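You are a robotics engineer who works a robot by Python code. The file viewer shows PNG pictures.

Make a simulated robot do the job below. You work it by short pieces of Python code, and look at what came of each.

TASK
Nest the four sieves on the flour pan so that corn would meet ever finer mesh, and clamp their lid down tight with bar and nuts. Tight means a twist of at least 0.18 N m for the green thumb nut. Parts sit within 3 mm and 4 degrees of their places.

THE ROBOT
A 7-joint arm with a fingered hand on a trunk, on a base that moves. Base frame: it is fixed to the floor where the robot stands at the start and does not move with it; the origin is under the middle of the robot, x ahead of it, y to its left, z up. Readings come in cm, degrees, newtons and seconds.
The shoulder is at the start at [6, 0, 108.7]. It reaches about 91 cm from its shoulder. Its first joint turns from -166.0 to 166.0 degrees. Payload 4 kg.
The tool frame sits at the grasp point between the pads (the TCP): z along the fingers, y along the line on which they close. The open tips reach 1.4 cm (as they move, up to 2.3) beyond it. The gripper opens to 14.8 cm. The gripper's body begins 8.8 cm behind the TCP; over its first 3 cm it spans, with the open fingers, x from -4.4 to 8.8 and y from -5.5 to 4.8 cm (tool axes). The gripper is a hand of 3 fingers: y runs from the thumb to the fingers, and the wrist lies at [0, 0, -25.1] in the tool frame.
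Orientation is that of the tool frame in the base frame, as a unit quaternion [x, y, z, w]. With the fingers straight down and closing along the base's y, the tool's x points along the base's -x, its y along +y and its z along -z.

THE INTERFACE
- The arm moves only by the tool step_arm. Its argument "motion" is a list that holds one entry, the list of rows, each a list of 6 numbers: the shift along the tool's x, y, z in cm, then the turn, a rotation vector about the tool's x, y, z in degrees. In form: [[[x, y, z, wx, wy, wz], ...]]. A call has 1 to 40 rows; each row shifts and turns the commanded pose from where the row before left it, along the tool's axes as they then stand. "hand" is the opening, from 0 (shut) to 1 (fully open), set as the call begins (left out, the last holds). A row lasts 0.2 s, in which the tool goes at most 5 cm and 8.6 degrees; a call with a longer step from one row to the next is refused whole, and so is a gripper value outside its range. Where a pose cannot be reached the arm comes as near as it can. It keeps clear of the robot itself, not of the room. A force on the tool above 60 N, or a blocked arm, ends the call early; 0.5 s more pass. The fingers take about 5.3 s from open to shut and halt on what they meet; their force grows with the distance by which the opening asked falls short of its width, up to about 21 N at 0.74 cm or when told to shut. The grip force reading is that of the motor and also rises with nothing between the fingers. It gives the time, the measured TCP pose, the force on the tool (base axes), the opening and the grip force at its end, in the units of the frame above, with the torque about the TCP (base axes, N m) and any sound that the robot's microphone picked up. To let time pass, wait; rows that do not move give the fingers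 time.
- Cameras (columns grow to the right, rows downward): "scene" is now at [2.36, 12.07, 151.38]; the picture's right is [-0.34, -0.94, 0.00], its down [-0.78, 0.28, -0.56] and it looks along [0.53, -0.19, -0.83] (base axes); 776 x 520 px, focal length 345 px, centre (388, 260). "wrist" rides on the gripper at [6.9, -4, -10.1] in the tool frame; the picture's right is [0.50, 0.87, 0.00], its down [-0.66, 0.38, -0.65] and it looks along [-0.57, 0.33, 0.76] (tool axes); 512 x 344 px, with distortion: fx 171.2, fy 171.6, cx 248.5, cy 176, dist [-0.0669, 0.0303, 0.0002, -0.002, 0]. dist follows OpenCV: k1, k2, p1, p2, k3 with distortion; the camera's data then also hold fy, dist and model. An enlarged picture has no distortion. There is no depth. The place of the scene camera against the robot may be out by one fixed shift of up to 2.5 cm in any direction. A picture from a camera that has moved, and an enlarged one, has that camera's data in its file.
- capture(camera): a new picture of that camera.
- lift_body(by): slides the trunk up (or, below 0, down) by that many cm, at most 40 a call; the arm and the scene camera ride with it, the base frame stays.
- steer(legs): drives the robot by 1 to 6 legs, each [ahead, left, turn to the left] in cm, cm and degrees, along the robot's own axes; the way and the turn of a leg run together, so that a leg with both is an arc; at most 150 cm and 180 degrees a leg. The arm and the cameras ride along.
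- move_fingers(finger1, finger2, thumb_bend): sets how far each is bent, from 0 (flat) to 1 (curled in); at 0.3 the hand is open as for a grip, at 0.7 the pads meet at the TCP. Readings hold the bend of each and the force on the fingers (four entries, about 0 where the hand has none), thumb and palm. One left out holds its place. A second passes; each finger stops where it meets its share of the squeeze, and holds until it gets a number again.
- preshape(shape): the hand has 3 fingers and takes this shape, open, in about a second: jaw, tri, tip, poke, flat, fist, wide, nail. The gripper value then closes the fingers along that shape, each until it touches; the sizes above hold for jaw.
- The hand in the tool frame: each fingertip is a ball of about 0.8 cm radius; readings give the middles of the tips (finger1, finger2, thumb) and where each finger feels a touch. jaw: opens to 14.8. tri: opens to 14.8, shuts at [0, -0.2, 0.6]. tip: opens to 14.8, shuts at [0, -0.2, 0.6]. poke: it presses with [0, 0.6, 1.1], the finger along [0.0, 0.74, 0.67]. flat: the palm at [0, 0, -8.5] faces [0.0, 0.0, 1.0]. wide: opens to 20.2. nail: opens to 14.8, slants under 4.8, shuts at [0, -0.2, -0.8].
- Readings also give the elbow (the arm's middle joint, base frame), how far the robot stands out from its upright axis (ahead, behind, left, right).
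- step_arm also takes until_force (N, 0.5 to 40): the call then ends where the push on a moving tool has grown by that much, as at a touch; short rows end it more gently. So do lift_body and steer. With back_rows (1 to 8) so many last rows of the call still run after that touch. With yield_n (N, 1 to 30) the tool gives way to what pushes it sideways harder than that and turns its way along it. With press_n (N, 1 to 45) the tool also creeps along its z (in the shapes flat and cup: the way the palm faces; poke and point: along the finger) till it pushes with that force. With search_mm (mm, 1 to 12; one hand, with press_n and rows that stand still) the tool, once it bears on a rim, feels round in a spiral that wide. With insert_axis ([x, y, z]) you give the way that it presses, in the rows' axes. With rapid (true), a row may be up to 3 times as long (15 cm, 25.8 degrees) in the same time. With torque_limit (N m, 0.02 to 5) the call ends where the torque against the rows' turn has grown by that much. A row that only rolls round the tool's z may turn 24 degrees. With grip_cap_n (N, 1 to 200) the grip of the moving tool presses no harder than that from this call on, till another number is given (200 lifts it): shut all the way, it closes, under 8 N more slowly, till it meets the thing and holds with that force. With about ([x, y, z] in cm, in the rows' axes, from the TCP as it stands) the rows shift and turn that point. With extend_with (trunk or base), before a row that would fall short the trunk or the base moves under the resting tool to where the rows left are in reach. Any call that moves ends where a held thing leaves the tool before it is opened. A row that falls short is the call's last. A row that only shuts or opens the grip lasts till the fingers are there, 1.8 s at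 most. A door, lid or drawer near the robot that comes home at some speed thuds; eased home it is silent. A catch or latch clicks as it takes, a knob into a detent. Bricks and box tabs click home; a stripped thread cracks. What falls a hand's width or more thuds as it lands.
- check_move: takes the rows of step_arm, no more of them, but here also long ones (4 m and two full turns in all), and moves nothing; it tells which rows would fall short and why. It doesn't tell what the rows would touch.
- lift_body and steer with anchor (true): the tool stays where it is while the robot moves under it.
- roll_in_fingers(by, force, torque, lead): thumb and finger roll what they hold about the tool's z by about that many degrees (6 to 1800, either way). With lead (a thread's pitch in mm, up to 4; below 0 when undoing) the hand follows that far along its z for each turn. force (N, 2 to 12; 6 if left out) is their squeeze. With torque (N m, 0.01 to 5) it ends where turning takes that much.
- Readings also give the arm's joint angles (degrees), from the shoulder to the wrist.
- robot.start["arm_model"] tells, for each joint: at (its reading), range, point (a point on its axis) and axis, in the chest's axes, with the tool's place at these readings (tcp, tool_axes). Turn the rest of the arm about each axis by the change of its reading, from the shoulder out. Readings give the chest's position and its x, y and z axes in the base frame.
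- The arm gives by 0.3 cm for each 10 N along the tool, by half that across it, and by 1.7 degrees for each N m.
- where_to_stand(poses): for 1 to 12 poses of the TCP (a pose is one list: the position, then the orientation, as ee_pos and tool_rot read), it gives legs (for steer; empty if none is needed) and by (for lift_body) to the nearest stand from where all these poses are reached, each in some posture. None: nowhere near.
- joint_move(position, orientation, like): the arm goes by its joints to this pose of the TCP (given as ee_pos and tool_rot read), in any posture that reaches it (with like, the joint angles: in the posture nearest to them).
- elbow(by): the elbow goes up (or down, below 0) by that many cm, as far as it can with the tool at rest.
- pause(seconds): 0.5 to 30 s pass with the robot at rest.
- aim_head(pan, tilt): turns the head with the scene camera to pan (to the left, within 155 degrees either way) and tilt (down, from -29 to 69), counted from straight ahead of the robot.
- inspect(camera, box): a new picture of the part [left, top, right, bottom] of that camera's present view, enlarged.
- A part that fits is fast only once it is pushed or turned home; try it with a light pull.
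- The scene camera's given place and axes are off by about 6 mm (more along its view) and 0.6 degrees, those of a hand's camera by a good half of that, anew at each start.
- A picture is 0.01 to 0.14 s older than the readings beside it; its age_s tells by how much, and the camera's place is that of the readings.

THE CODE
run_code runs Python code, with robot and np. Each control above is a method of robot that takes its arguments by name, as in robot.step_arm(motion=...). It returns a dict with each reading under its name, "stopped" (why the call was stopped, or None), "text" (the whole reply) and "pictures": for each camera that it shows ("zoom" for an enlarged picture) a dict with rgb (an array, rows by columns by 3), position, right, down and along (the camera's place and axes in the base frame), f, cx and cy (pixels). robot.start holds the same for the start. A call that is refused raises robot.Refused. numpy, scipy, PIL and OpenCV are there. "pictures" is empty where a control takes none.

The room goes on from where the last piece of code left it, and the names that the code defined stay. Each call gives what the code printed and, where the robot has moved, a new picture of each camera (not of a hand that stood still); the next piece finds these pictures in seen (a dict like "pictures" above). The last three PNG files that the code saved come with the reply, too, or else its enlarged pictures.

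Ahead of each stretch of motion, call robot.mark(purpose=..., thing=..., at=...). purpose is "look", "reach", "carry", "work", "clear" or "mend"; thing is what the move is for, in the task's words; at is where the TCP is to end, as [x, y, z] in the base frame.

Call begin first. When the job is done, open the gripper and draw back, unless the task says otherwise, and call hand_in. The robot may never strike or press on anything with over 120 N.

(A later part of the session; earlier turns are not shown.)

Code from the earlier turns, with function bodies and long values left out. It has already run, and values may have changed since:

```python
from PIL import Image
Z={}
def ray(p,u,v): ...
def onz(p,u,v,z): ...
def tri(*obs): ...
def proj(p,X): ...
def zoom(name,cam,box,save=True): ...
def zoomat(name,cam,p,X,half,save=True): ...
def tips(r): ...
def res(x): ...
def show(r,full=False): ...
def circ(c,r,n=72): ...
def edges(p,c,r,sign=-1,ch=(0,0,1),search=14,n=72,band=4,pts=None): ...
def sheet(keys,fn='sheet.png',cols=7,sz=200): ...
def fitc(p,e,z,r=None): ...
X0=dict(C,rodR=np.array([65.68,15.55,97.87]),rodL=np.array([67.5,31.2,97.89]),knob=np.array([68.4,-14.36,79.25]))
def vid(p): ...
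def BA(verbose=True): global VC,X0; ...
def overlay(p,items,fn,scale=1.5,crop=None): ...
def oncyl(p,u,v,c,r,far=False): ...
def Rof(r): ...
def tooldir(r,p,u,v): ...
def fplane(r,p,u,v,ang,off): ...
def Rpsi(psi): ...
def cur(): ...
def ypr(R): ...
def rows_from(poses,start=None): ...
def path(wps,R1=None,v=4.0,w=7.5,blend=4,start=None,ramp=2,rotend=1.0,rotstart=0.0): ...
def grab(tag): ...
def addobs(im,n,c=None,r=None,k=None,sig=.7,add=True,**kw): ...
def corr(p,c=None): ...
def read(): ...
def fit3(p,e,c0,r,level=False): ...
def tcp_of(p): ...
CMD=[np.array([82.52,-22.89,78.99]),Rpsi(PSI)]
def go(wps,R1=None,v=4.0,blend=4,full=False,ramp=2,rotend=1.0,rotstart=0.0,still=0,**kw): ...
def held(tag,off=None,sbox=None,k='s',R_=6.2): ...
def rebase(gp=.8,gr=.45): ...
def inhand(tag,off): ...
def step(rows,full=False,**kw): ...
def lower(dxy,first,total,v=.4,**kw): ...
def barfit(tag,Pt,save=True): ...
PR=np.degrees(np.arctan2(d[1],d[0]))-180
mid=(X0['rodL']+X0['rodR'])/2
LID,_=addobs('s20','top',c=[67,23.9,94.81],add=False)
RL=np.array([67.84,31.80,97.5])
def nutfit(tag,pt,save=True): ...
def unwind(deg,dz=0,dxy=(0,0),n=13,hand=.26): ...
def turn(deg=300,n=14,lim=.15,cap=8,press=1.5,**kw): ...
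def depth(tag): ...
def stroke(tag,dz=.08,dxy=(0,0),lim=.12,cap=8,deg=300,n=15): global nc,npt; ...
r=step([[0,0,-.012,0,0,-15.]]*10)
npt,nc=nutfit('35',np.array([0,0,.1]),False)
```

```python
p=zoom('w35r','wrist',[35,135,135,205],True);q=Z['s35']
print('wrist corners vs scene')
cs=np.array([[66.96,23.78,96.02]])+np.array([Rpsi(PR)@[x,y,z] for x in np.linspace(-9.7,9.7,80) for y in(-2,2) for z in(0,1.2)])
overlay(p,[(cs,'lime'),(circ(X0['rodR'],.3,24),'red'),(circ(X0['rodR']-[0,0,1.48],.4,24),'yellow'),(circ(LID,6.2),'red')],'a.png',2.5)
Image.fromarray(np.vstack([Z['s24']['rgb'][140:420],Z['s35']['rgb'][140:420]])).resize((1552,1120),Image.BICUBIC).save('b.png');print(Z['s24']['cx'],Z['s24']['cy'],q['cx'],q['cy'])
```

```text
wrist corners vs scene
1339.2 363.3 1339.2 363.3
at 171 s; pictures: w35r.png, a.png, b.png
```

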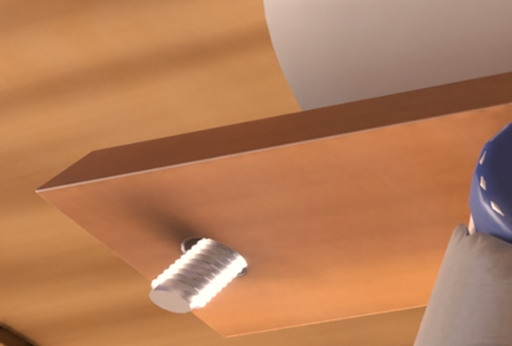

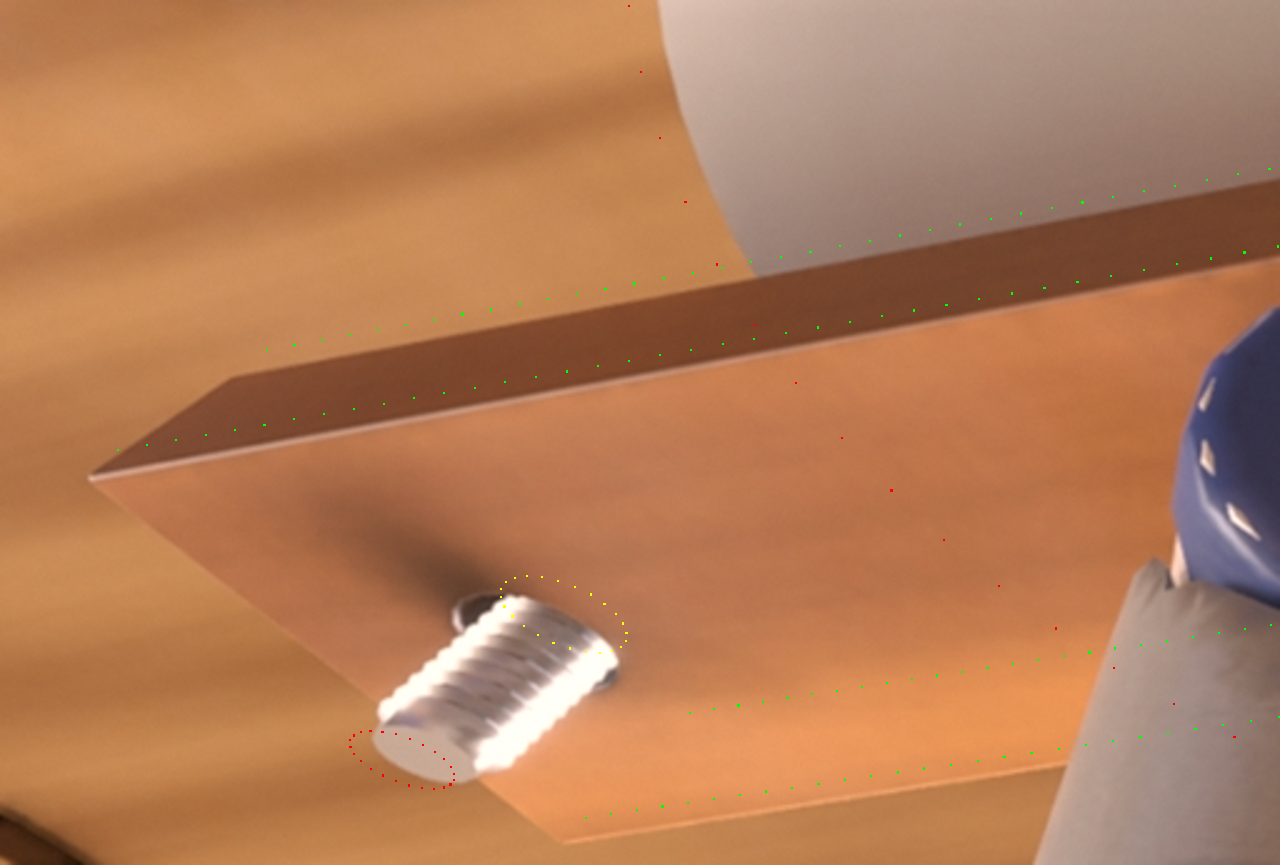

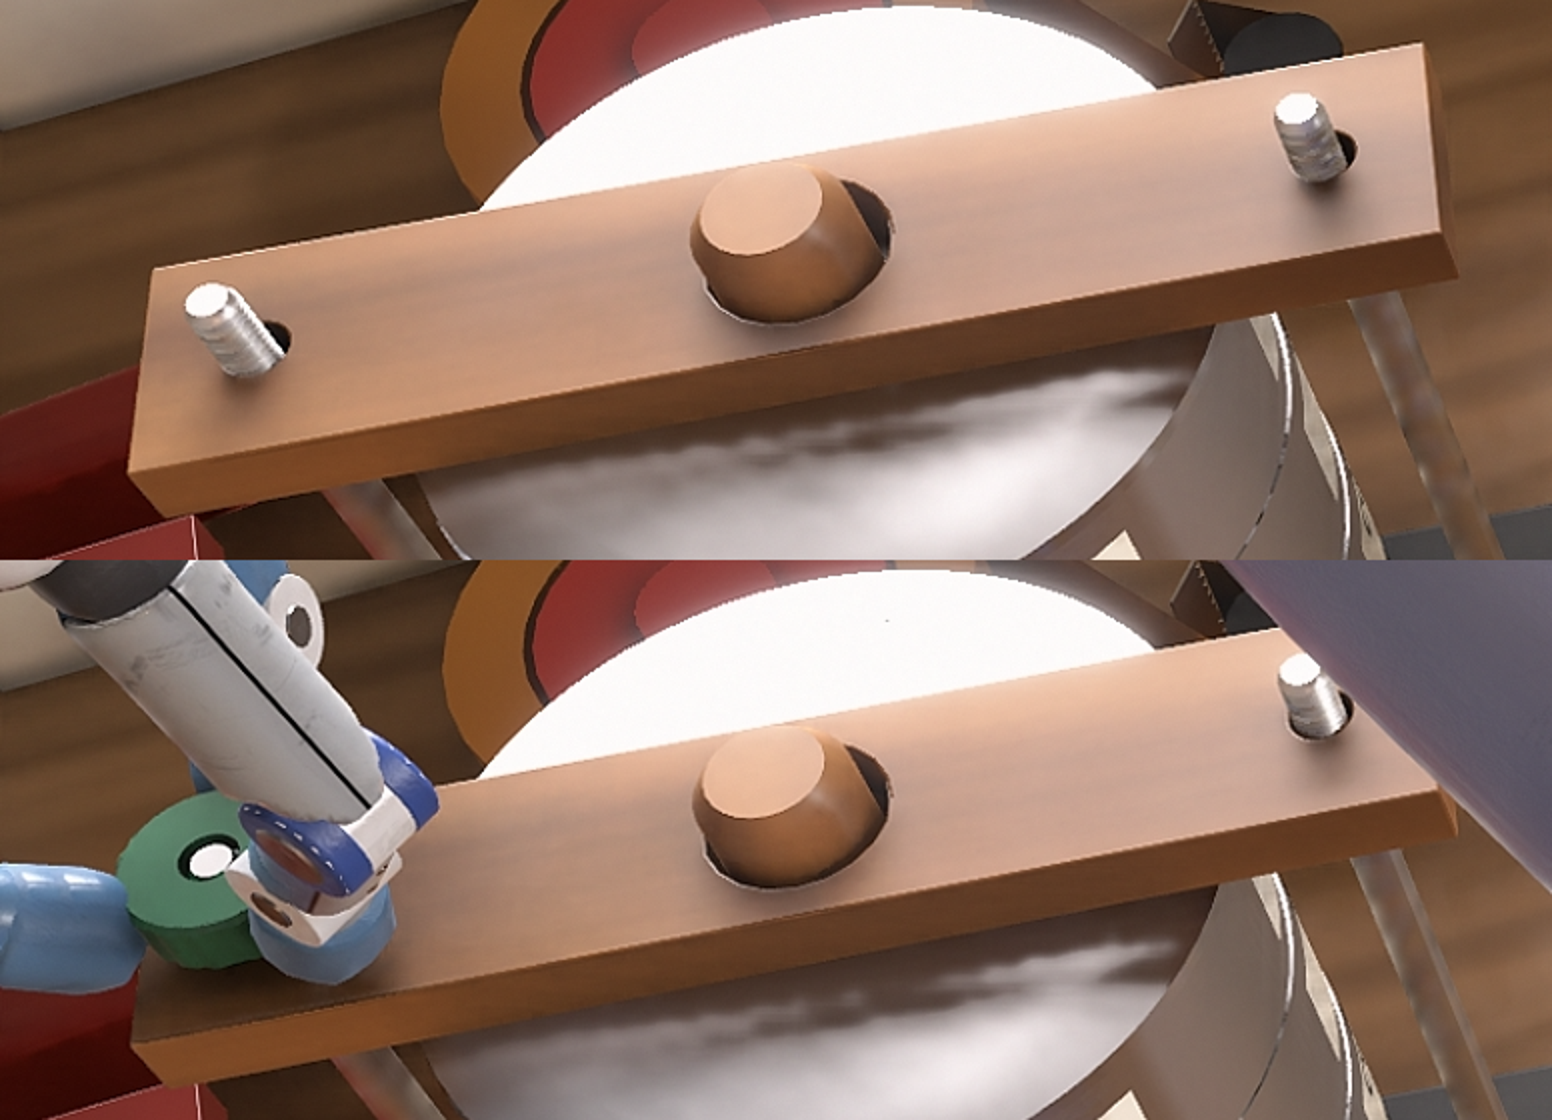

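```python
r=step([[0,0,-.008,0,0,-15.]]*7);print(r['joint angles'])
npt,nc=nutfit('36',np.array([0,0,.1]),False)
zoomat('s36','scene',corr(Z['S35']),mid-[0,0,1],62,False)
Image.fromarray(np.vstack([Z['s24']['rgb'][140:420],Z['s36']['rgb'][140:420]])).resize((1552,1120),Image.BICUBIC).save('b.png')
depth('36').save('a.png')
```

```text
t 173.1 pos [67.79, 31.85, 97.66] rot [-0.484, 0.875, -0.001, 0.001] F [-0.2, 0.6, 0.1] T [0.01, -0.03, -0.05] gap 2.36 gf 5.5 ff [7.0, 7.5, 0.1, 0.0, 7.3, 0.0] stop None
[-20.4, 46.1, 31.6, 68.5, -23.5, 71.6, -96.6]
nut in tool [-0.03  0.    0.13] 0.0017 world [67.88 31.77 97.46] tcp [67.86 31.74 97.59] [57.75 -0.12 -0.14]
at 173 s; pictures: scene, wrist, s36.png, b.png, a.png
```

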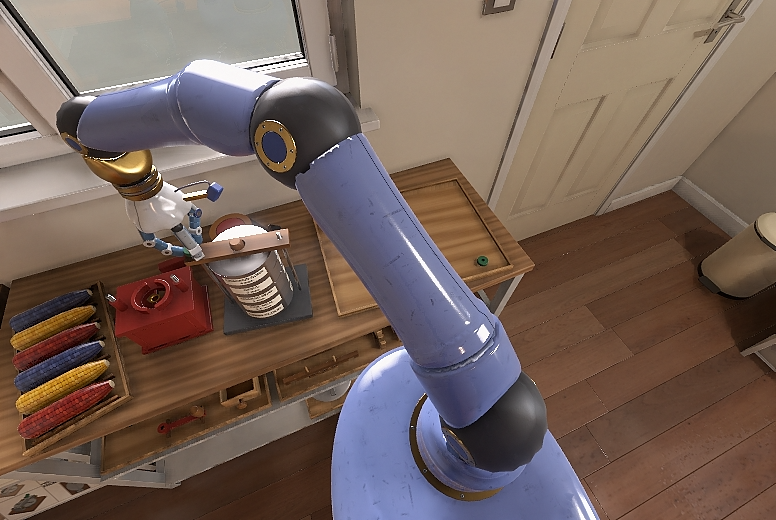

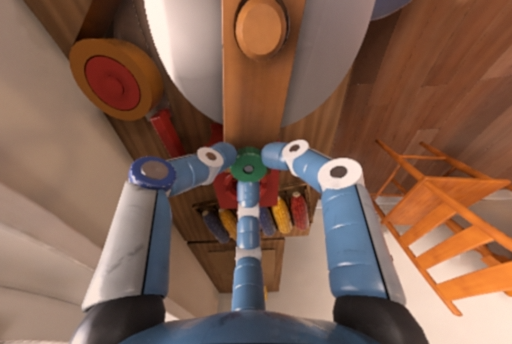

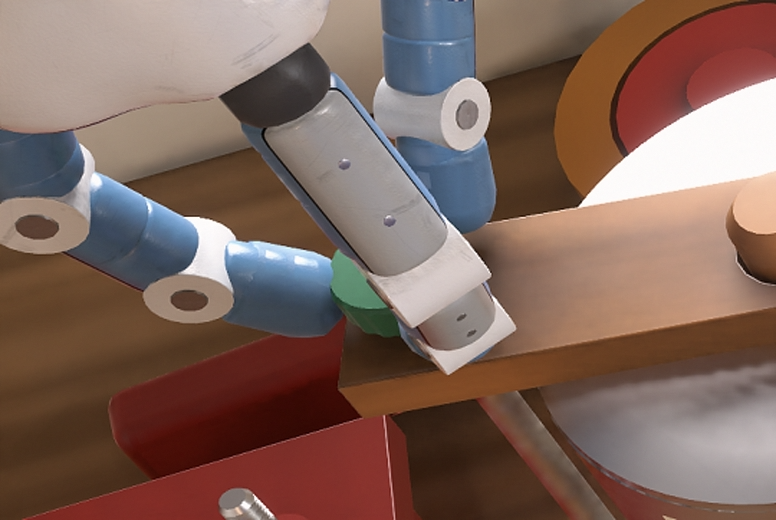

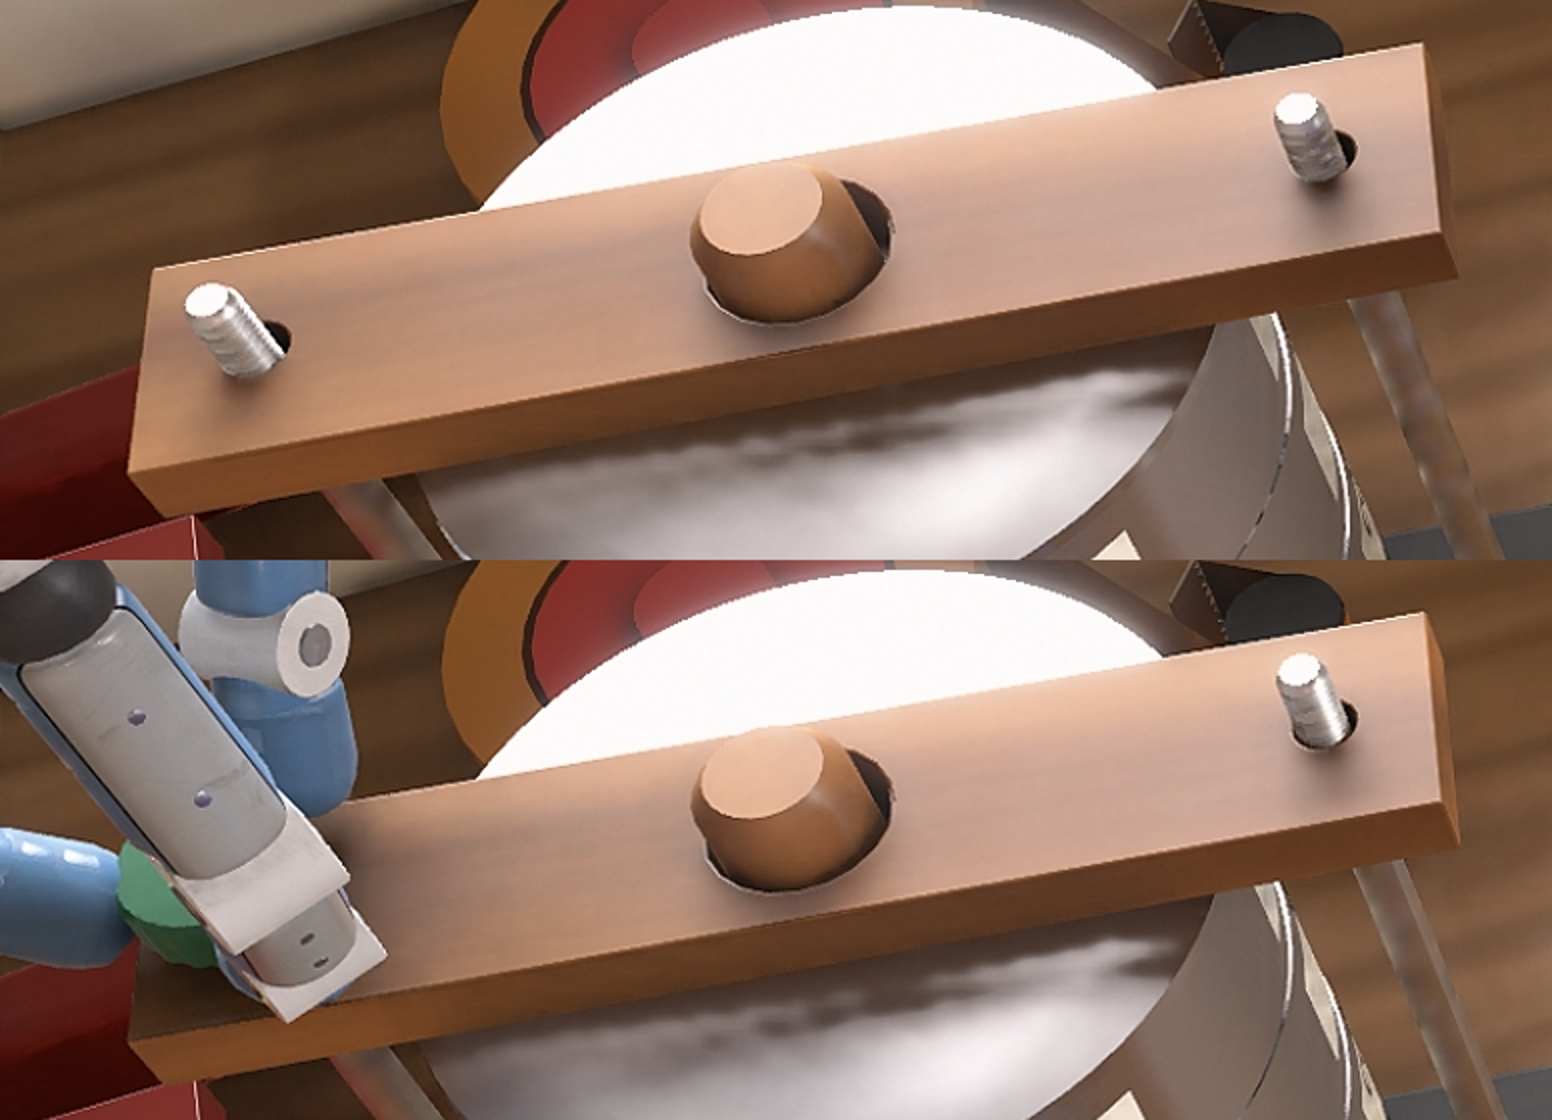

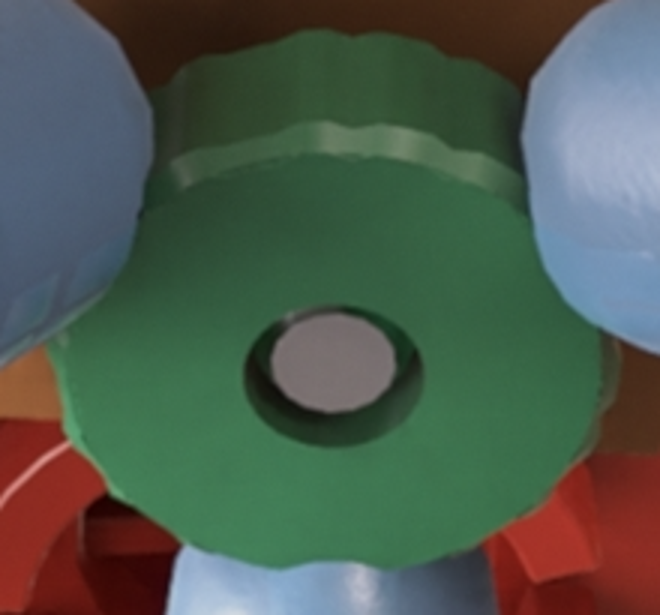

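```python
t=rebase(.6,.5)
robot.mark(purpose='clear',thing='green thumb nut',at=[t[0],t[1],102])
step([[0.]*6],hand=.27)
c=X0['nutR']
robot.mark(purpose='reach',thing='second green thumb nut',at=[c[0],c[1],76.6])
r=go([[t[0],t[1],103],[62,5,101.5],[c[0],c[1],86],[c[0],c[1],79.3]],-20,blend=3,still=1,rotstart=.08,rotend=.92);print(r['joint angles'],CMD[0])
```

```text
rebase d [-0.17  0.08  0.08] [ 0.33 -0.14 -0.11]
t 174.4 pos [67.86, 31.74, 97.72] rot [-0.481, 0.876, 0.0, 0.001] F [0.0, -0.6, -0.4] T [0.01, 0.02, -0.01] gap 4.03 gf 0.1 ff [0.0, 0.1, 0.0, 0.1, 0.0, 0.0] stop None
t 179.3 pos [58.39, -30.07, 79.16] rot [0.175, 0.985, 0.0, 0.0] F [0.1, -0.3, 0.1] T [0.02, 0.02, -0.02] gap 4.04 gf 0.0 ff [0.0, 0.0, 0.0, 0.1, 0.0, 0.1] stop None
[40.3, 43.5, 4.1, 107.1, -5.6, 29.7, -102.5] [ 58.42 -30.    79.3 ]
at 179 s; pictures: scene, wrist
```

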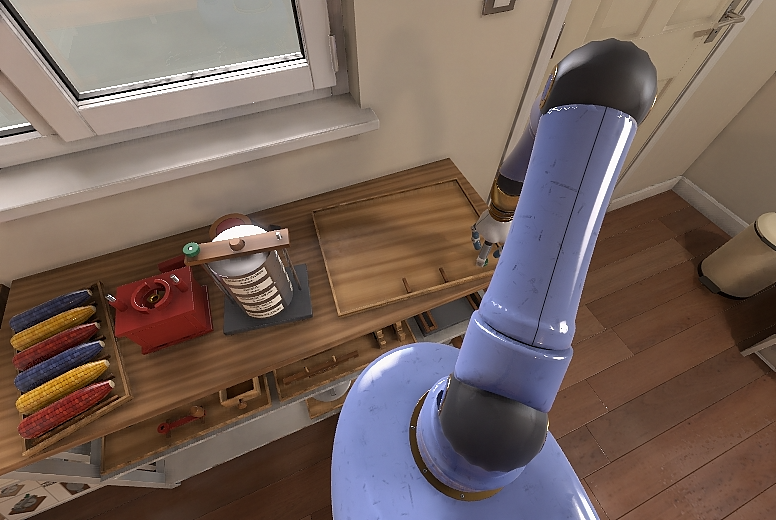

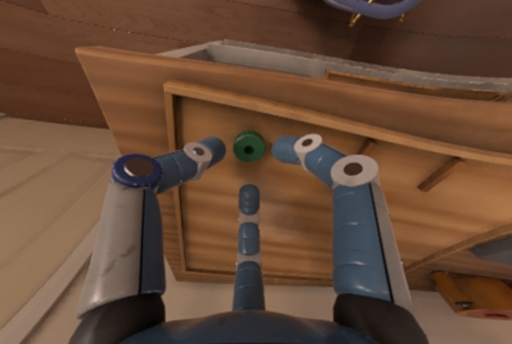

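```python
grab('37')
zoom('w37','wrist',[208,120,288,174],False);nc,_=addobs('w37','nutR',add=False)
q=zoomat('s37','scene',corr(Z['S37']),mid-[0,0,1],62,True)
RR,_=addobs('s37','rodR',add=False,search=6);addobs('s37','rodL',add=False,search=6)
t=rebase(.5,.3);c=(nc+X0['nutR'])/2
r=go([[c[0],c[1],76.64]],-20,v=1.5)
r=step([[0.]*6],hand=0.0,grip_cap_n=8);print(r['fingertips'],r.get('touch'),CMD[0])
ROD=RR
npt,_=nutfit('38',np.array([0,0,0.05]))
```

```text
w37 nutR [ 58.34 -30.01  76.53] r 0.439 md 0.002 n 24 diff [-0.07 -0.02  0.  ]
s37 rodR [66.08 15.87 97.5 ] r 0.307 md 0.005 n 24 diff [ 0.01 -0.    0.  ]
s37 rodL [67.86 31.77 97.5 ] r 0.304 md 0.003 n 24 diff [0.05 0.01 0.  ]
rebase d [-0.01 -0.05 -0.1 ] [-0.1   0.07  0.04]
t 180.5 pos [58.39, -30.13, 76.67] rot [0.175, 0.985, 0.0, 0.0] F [0.1, 0.3, 0.4] T [0.01, 0.02, 0.01] gap 4.04 gf 0.0 ff [0.0, 0.0, 0.0, 0.0, 0.0, 0.0] stop None
t 182.0 pos [58.38, -30.12, 76.67] rot [0.175, 0.985, 0.0, 0.0] F [0.3, 0.1, 0.8] T [-0.01, 0.0, 0.02] gap 2.61 gf 8.5 ff [7.1, 6.5, 0.0, 0.0, 6.2, 0.1] stop None
[[1.69, 0.86, 0.52], [-1.64, 0.96, 0.63], [-0.05, -1.9, 0.49]] [[1.21, 0.59, 0.5], [-1.22, 0.81, 0.54], [-0.17, -1.45, 0.53]] [ 58.38 -30.01  76.64]
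nut in tool [-0.07  0.02  0.23] 0.0011 world [ 58.41 -30.15  76.36] tcp [ 58.34 -30.15  76.58] [-20.02   0.06   0.05]
at 182 s; pictures: scene, wrist, s37.png, n.png, s38.png
```

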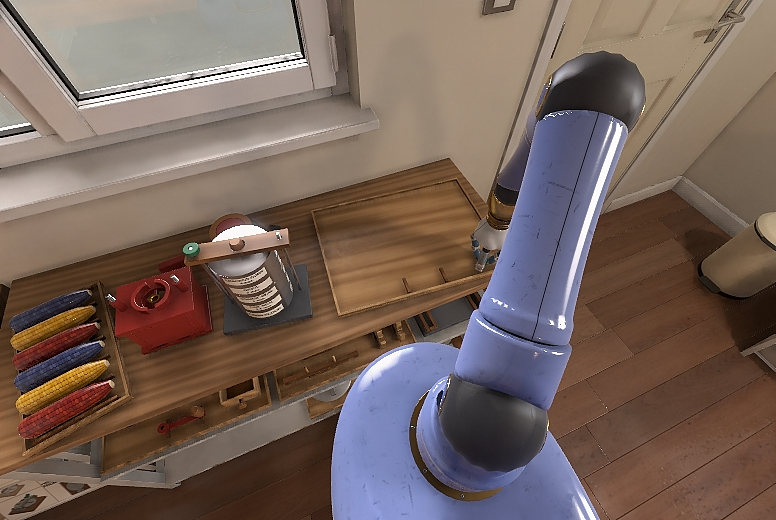

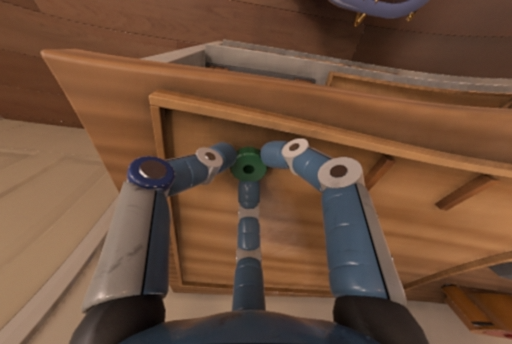

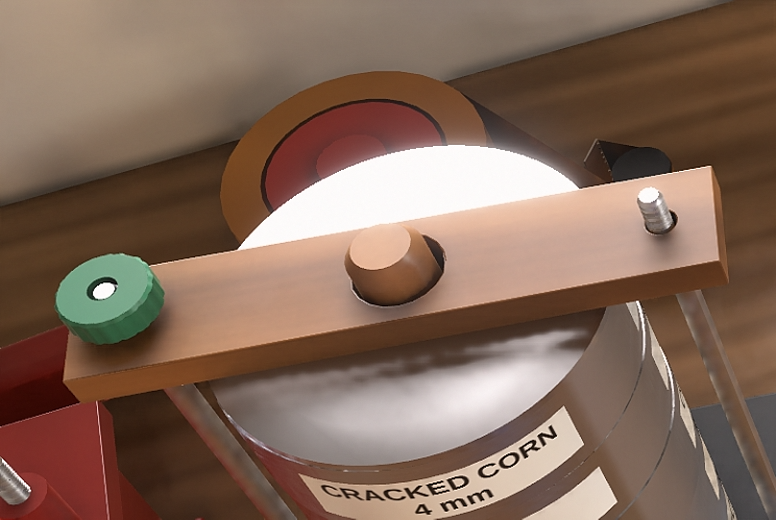

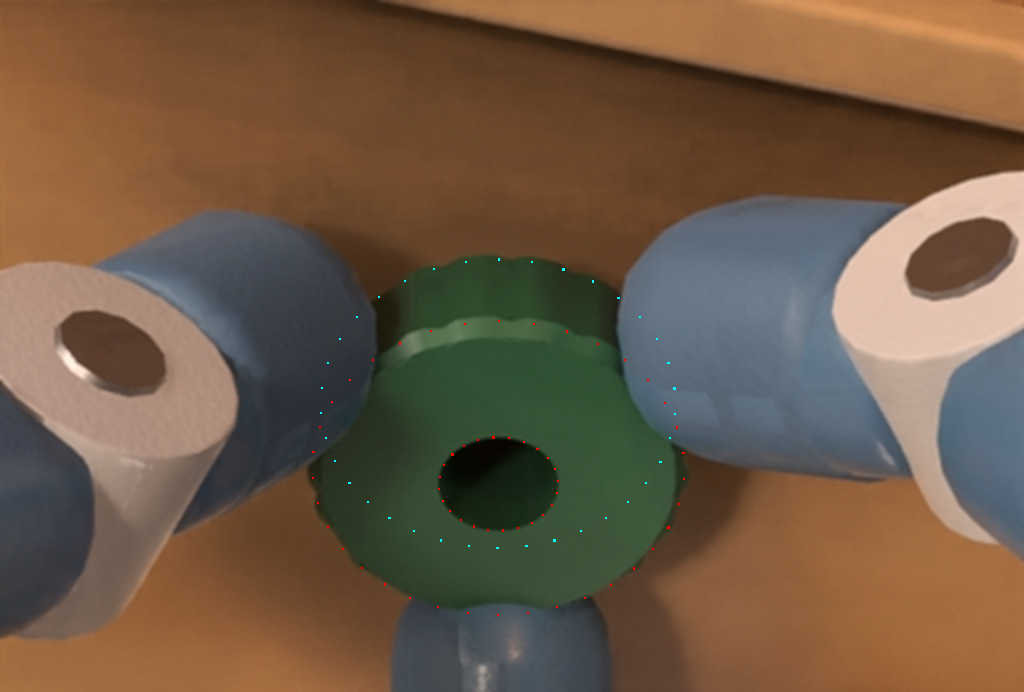

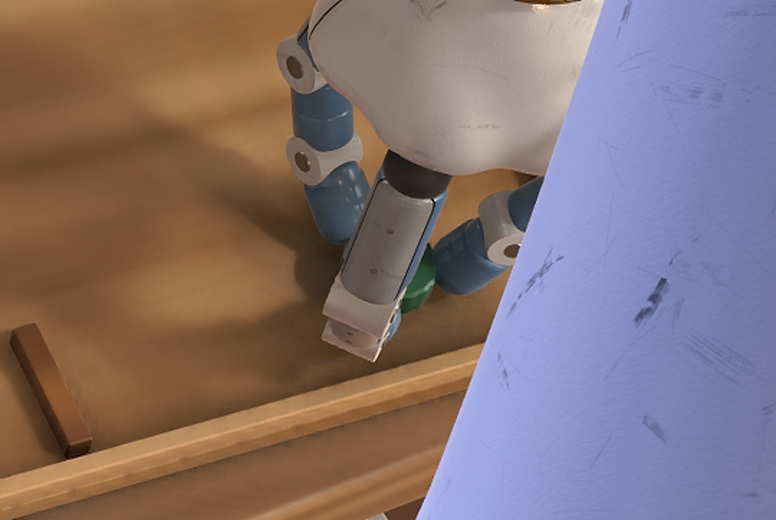

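```python
t=rebase(.3,.3);PN=95
c=RR+[0.02,0.02,2.22]
robot.mark(purpose='carry',thing='second green thumb nut',at=[c[0],c[1],98.3])
r=go([[t[0],t[1],85],[c[0]-1.5,c[1]-9,102.5],[c[0],c[1],103],c],PN,v=3.6,blend=3.5,still=2,rotstart=.06,rotend=.93);print(r['fingertips'],r['joint angles'],CMD[0])
npt,nc=nutfit('39',npt)
try: sc,sr=addobs('s39','hn',c=nc,add=False,search=20)
except Exception as e: print('scene view hidden')
overlay(Z['s39'],[(np.array([ROD+[0,0,z] for z in np.arange(-1.5,2.3,.25)]),'red')],'b.png',4,(280,170,540,420))
```

```text
rebase d [-0.02 -0.13 -0.01] [-0.08  0.03  0.02]
t 186.5 pos [65.9, 15.88, 99.87] rot [0.737, -0.676, 0.001, 0.0] F [0.3, 0.9, -0.9] T [-0.02, 0.0, 0.0] gap 2.61 gf 7.5 ff [6.8, 7.0, 0.0, 0.0, 6.2, 0.0] stop None
[[1.69, 0.86, 0.52], [-1.72, 1.01, 0.5], [-0.05, -1.9, 0.49]] [7.2, 30.3, 42.3, 95.0, -22.4, 63.4, -143.8] [66.1  15.89 99.72]
nut in tool [-0.02 -0.03  0.14] 0.0013 world [66.12 15.92 99.65] tcp [66.09 15.9  99.79] [94.95 -0.07 -0.22]
s39 hn [66.07 16.01 99.65] r 0.437 md 0.003 n 24 diff [-0.05  0.09  0.  ]
at 187 s; pictures: scene, wrist, n.png, s39.png, b.png
```

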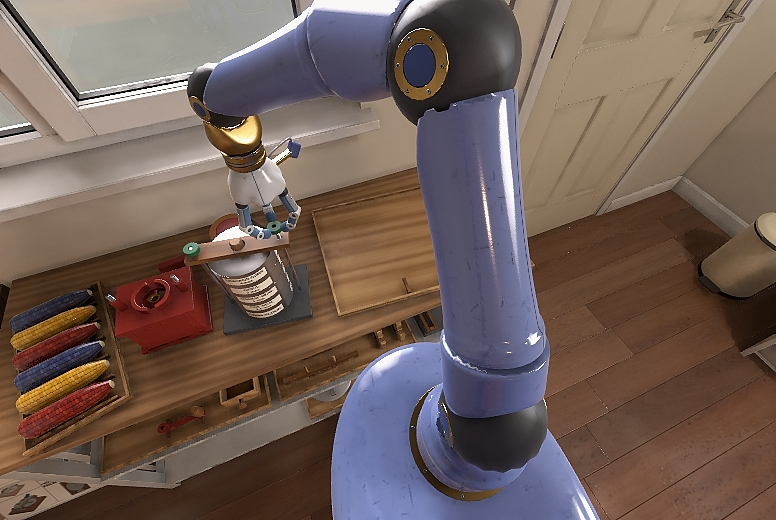

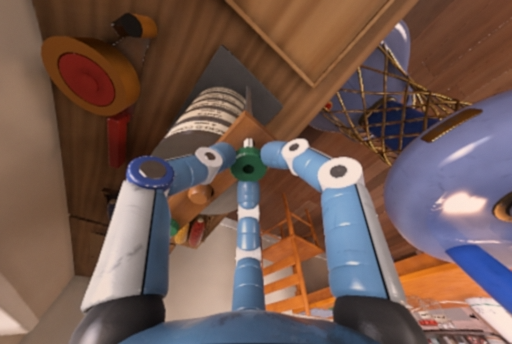

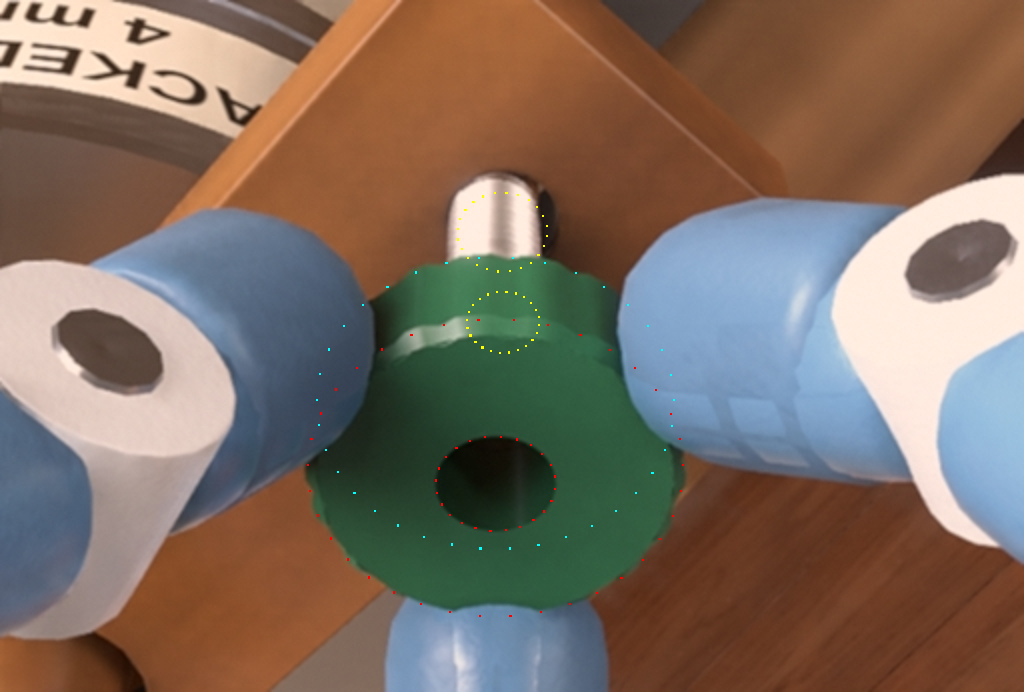

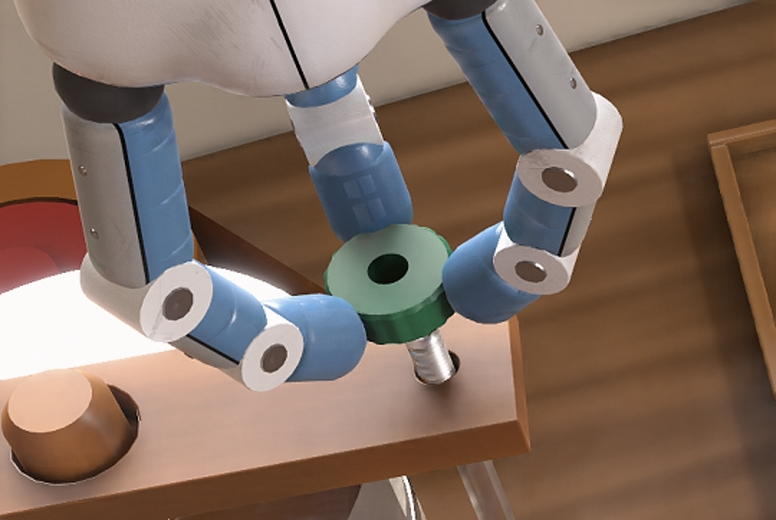

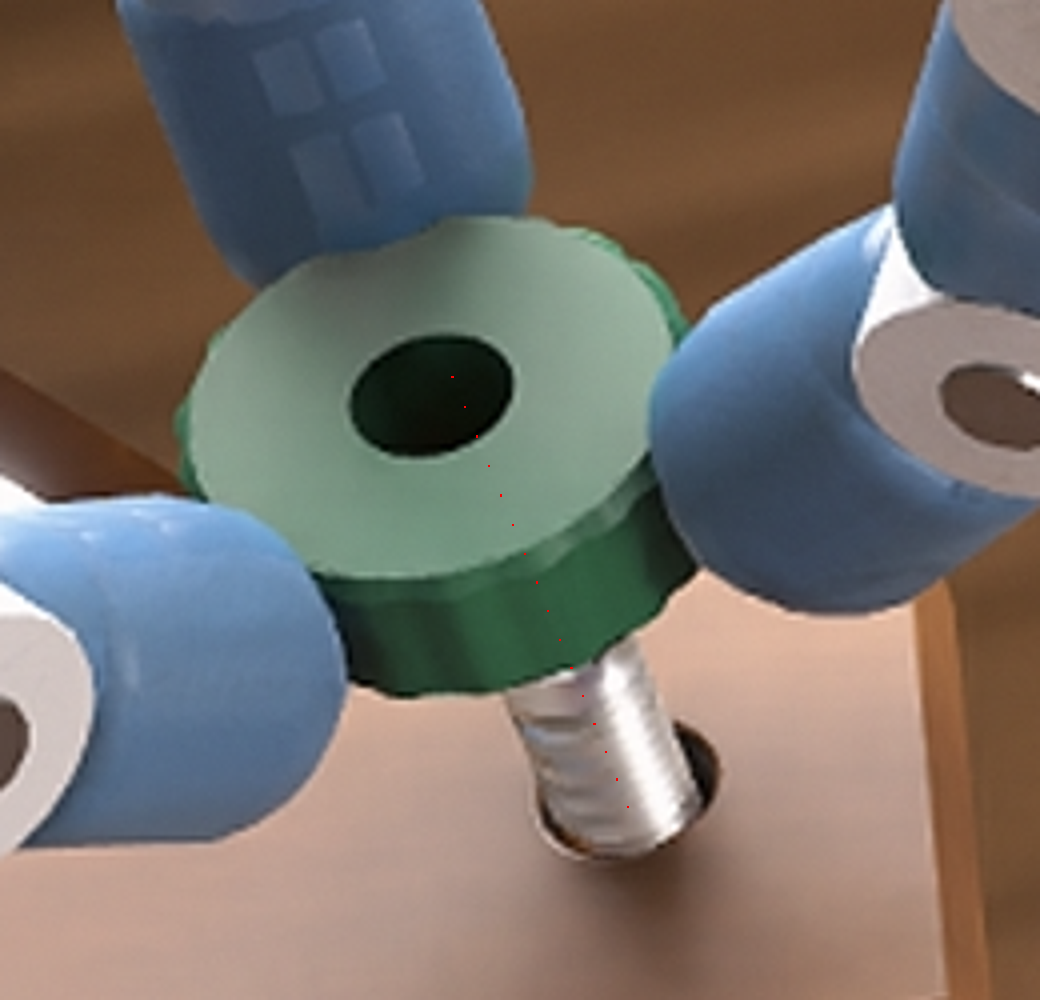

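```python
r=lower([.04,-.1],.3,1.9,v=.15,until_force=2.5);print(r['fingertips'],CMD[0])
npt,nc=nutfit('40',npt)
sc,sr=addobs('s40','hn',c=nc,add=False,search=20)
```

```text
t 189.4 pos [66.02, 15.85, 98.19] rot [0.737, -0.676, 0.002, 0.0] F [1.9, -1.8, -0.6] T [-0.03, 0.0, 0.01] gap 2.68 gf 7.5 ff [6.5, 5.7, 0.1, 0.0, 7.3, 0.0] stop stopped in row 12: the force on the tool changed by as much as was asked; the commanded pose now lies on the row's line, as far along as the tool got
[[1.7, 0.74, 0.48], [-1.74, 0.86, 0.52], [0.06, -1.94, 0.53]] [66.02 15.85 98.19]
nut in tool [ 0.03 -0.09  0.13] 0.0016 world [66.28 15.88 98.06] tcp [66.19 15.9  98.19] [95.04 -0.26 -0.17]
s40 hn [66.13 15.89 98.06] r 0.439 md 0.002 n 24 diff [-0.15  0.01  0.  ]
at 189 s; pictures: scene, wrist, n.png, s40.png
```

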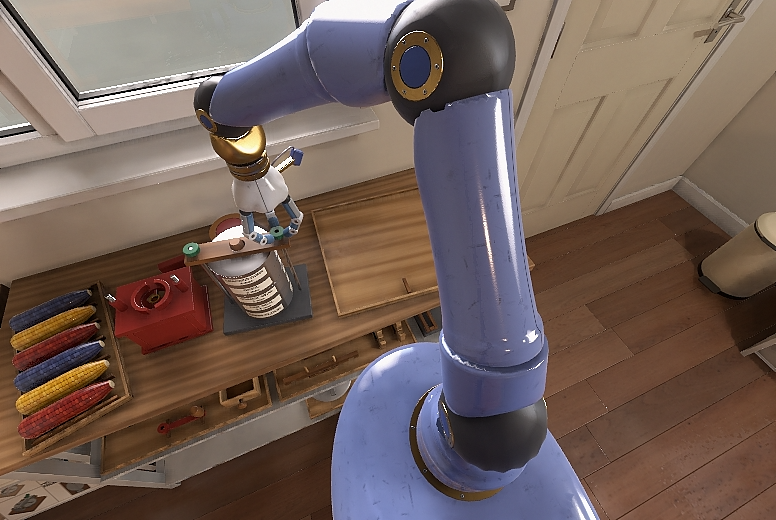

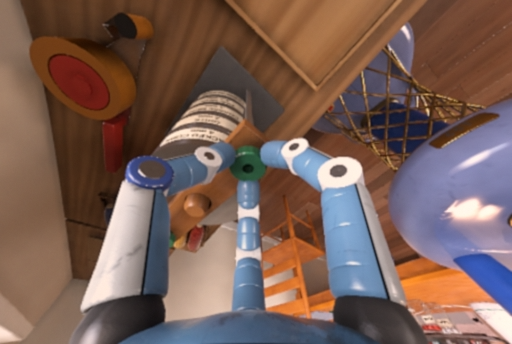

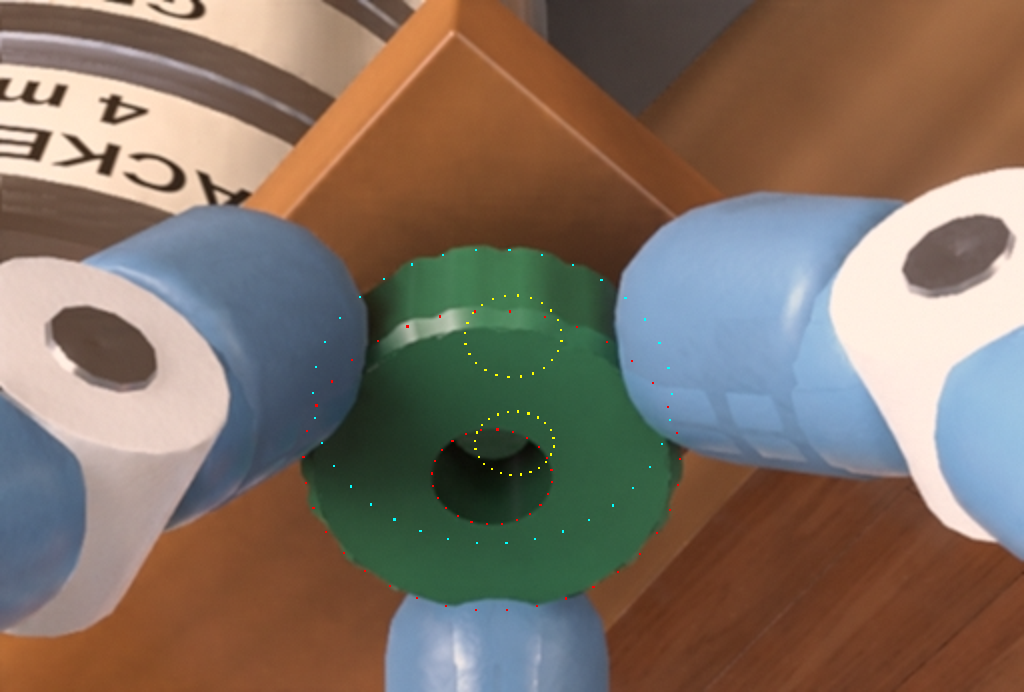

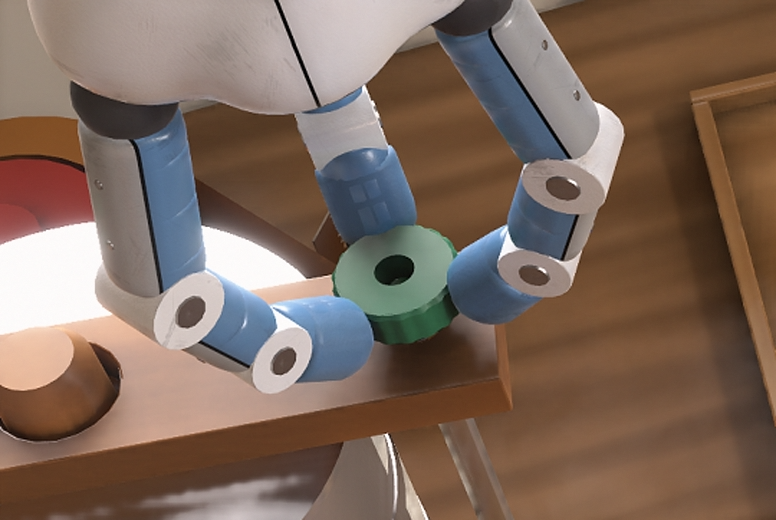

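```python
robot.mark(purpose='work',thing='second green thumb nut',at=[RR[0],RR[1],97.6])
r=step([[0,0,0,0,0,300/16]]*16,press_n=2,torque_limit=.12,about=[.02,-.06,0]);print(r['joint angles'])
npt,nc=nutfit('41',npt,False)
def recentre():
    d=cur()[1]@(npt-[0,0,.17]);return dict(dz=float(np.clip(d[2],-.25,.25)),dxy=tuple(np.clip(d[:2]*.6,-.12,.12)))
if not r['stopped']:
    r=stroke('42',**recentre())
    Image.fromarray(np.hstack([depth('41'),depth('42')])).save('a.png')
```

```text
t 193.1 pos [66.02, 15.89, 98.05] rot [0.976, -0.218, 0.0, 0.001] F [1.8, 0.0, 0.9] T [0.0, -0.06, 0.0] gap 2.48 gf 8.0 ff [6.7, 5.7, 0.1, 0.0, 7.1, 0.0] stop None
[-39.7, 27.3, -21.1, 96.3, 10.8, 58.6, 130.1]
nut in tool [ 0.06 -0.07  0.1 ] 0.0021 world [66.11 15.79 97.97] tcp [66.03 15.76 98.07] [154.72  -0.13  -0.28]
t 194.4 pos [66.09, 15.9, 97.98] rot [0.977, -0.215, 0.0, 0.003] F [-0.4, -0.1, -0.9] T [-0.02, 0.0, 0.04] gap 3.96 gf 0.0 ff [0.0, 0.1, 0.0, 0.0, 0.0, 0.0] stop None
t 197.7 pos [66.02, 15.92, 98.12] rot [0.74, -0.673, 0.001, 0.002] F [0.2, -1.6, 0.1] T [0.01, 0.01, -0.02] gap 3.99 gf 0.0 ff [0.0, 0.0, 0.1, 0.0, 0.0, 0.0] stop None
t 199.0 pos [66.04, 15.91, 98.14] rot [0.737, -0.675, 0.002, 0.0] F [1.0, -0.3, 0.2] T [0.04, 0.01, -0.02] gap 2.36 gf 8.0 ff [6.1, 5.6, 0.0, 0.0, 6.8, 0.0] stop None
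  tips [[1.63, 1.01, 0.53], [-1.67, 0.85, 0.49], [-0.02, -2.0, 0.65]]
t 202.5 pos [66.08, 15.92, 97.94] rot [0.976, -0.217, -0.002, 0.0] F [3.1, 1.6, 0.6] T [-0.02, -0.01, 0.05] gap 2.59 gf 8.2 ff [7.4, 6.1, 0.0, 0.0, 7.5, 0.1] stop None
  tips [[1.72, 1.1, 0.47], [-1.57, 1.01, 0.45], [0.06, -1.92, 0.56]] j [-39.4, 27.4, -20.8, 96.3, 11.2, 58.5, 129.7] None
nut in tool [0.1  0.   0.07] 0.0016 world [66.24 15.82 97.78] tcp [66.15 15.86 97.86] [155.01   0.11  -0.03]
at 203 s; pictures: scene, wrist, s41.png, s42.png, a.png
```

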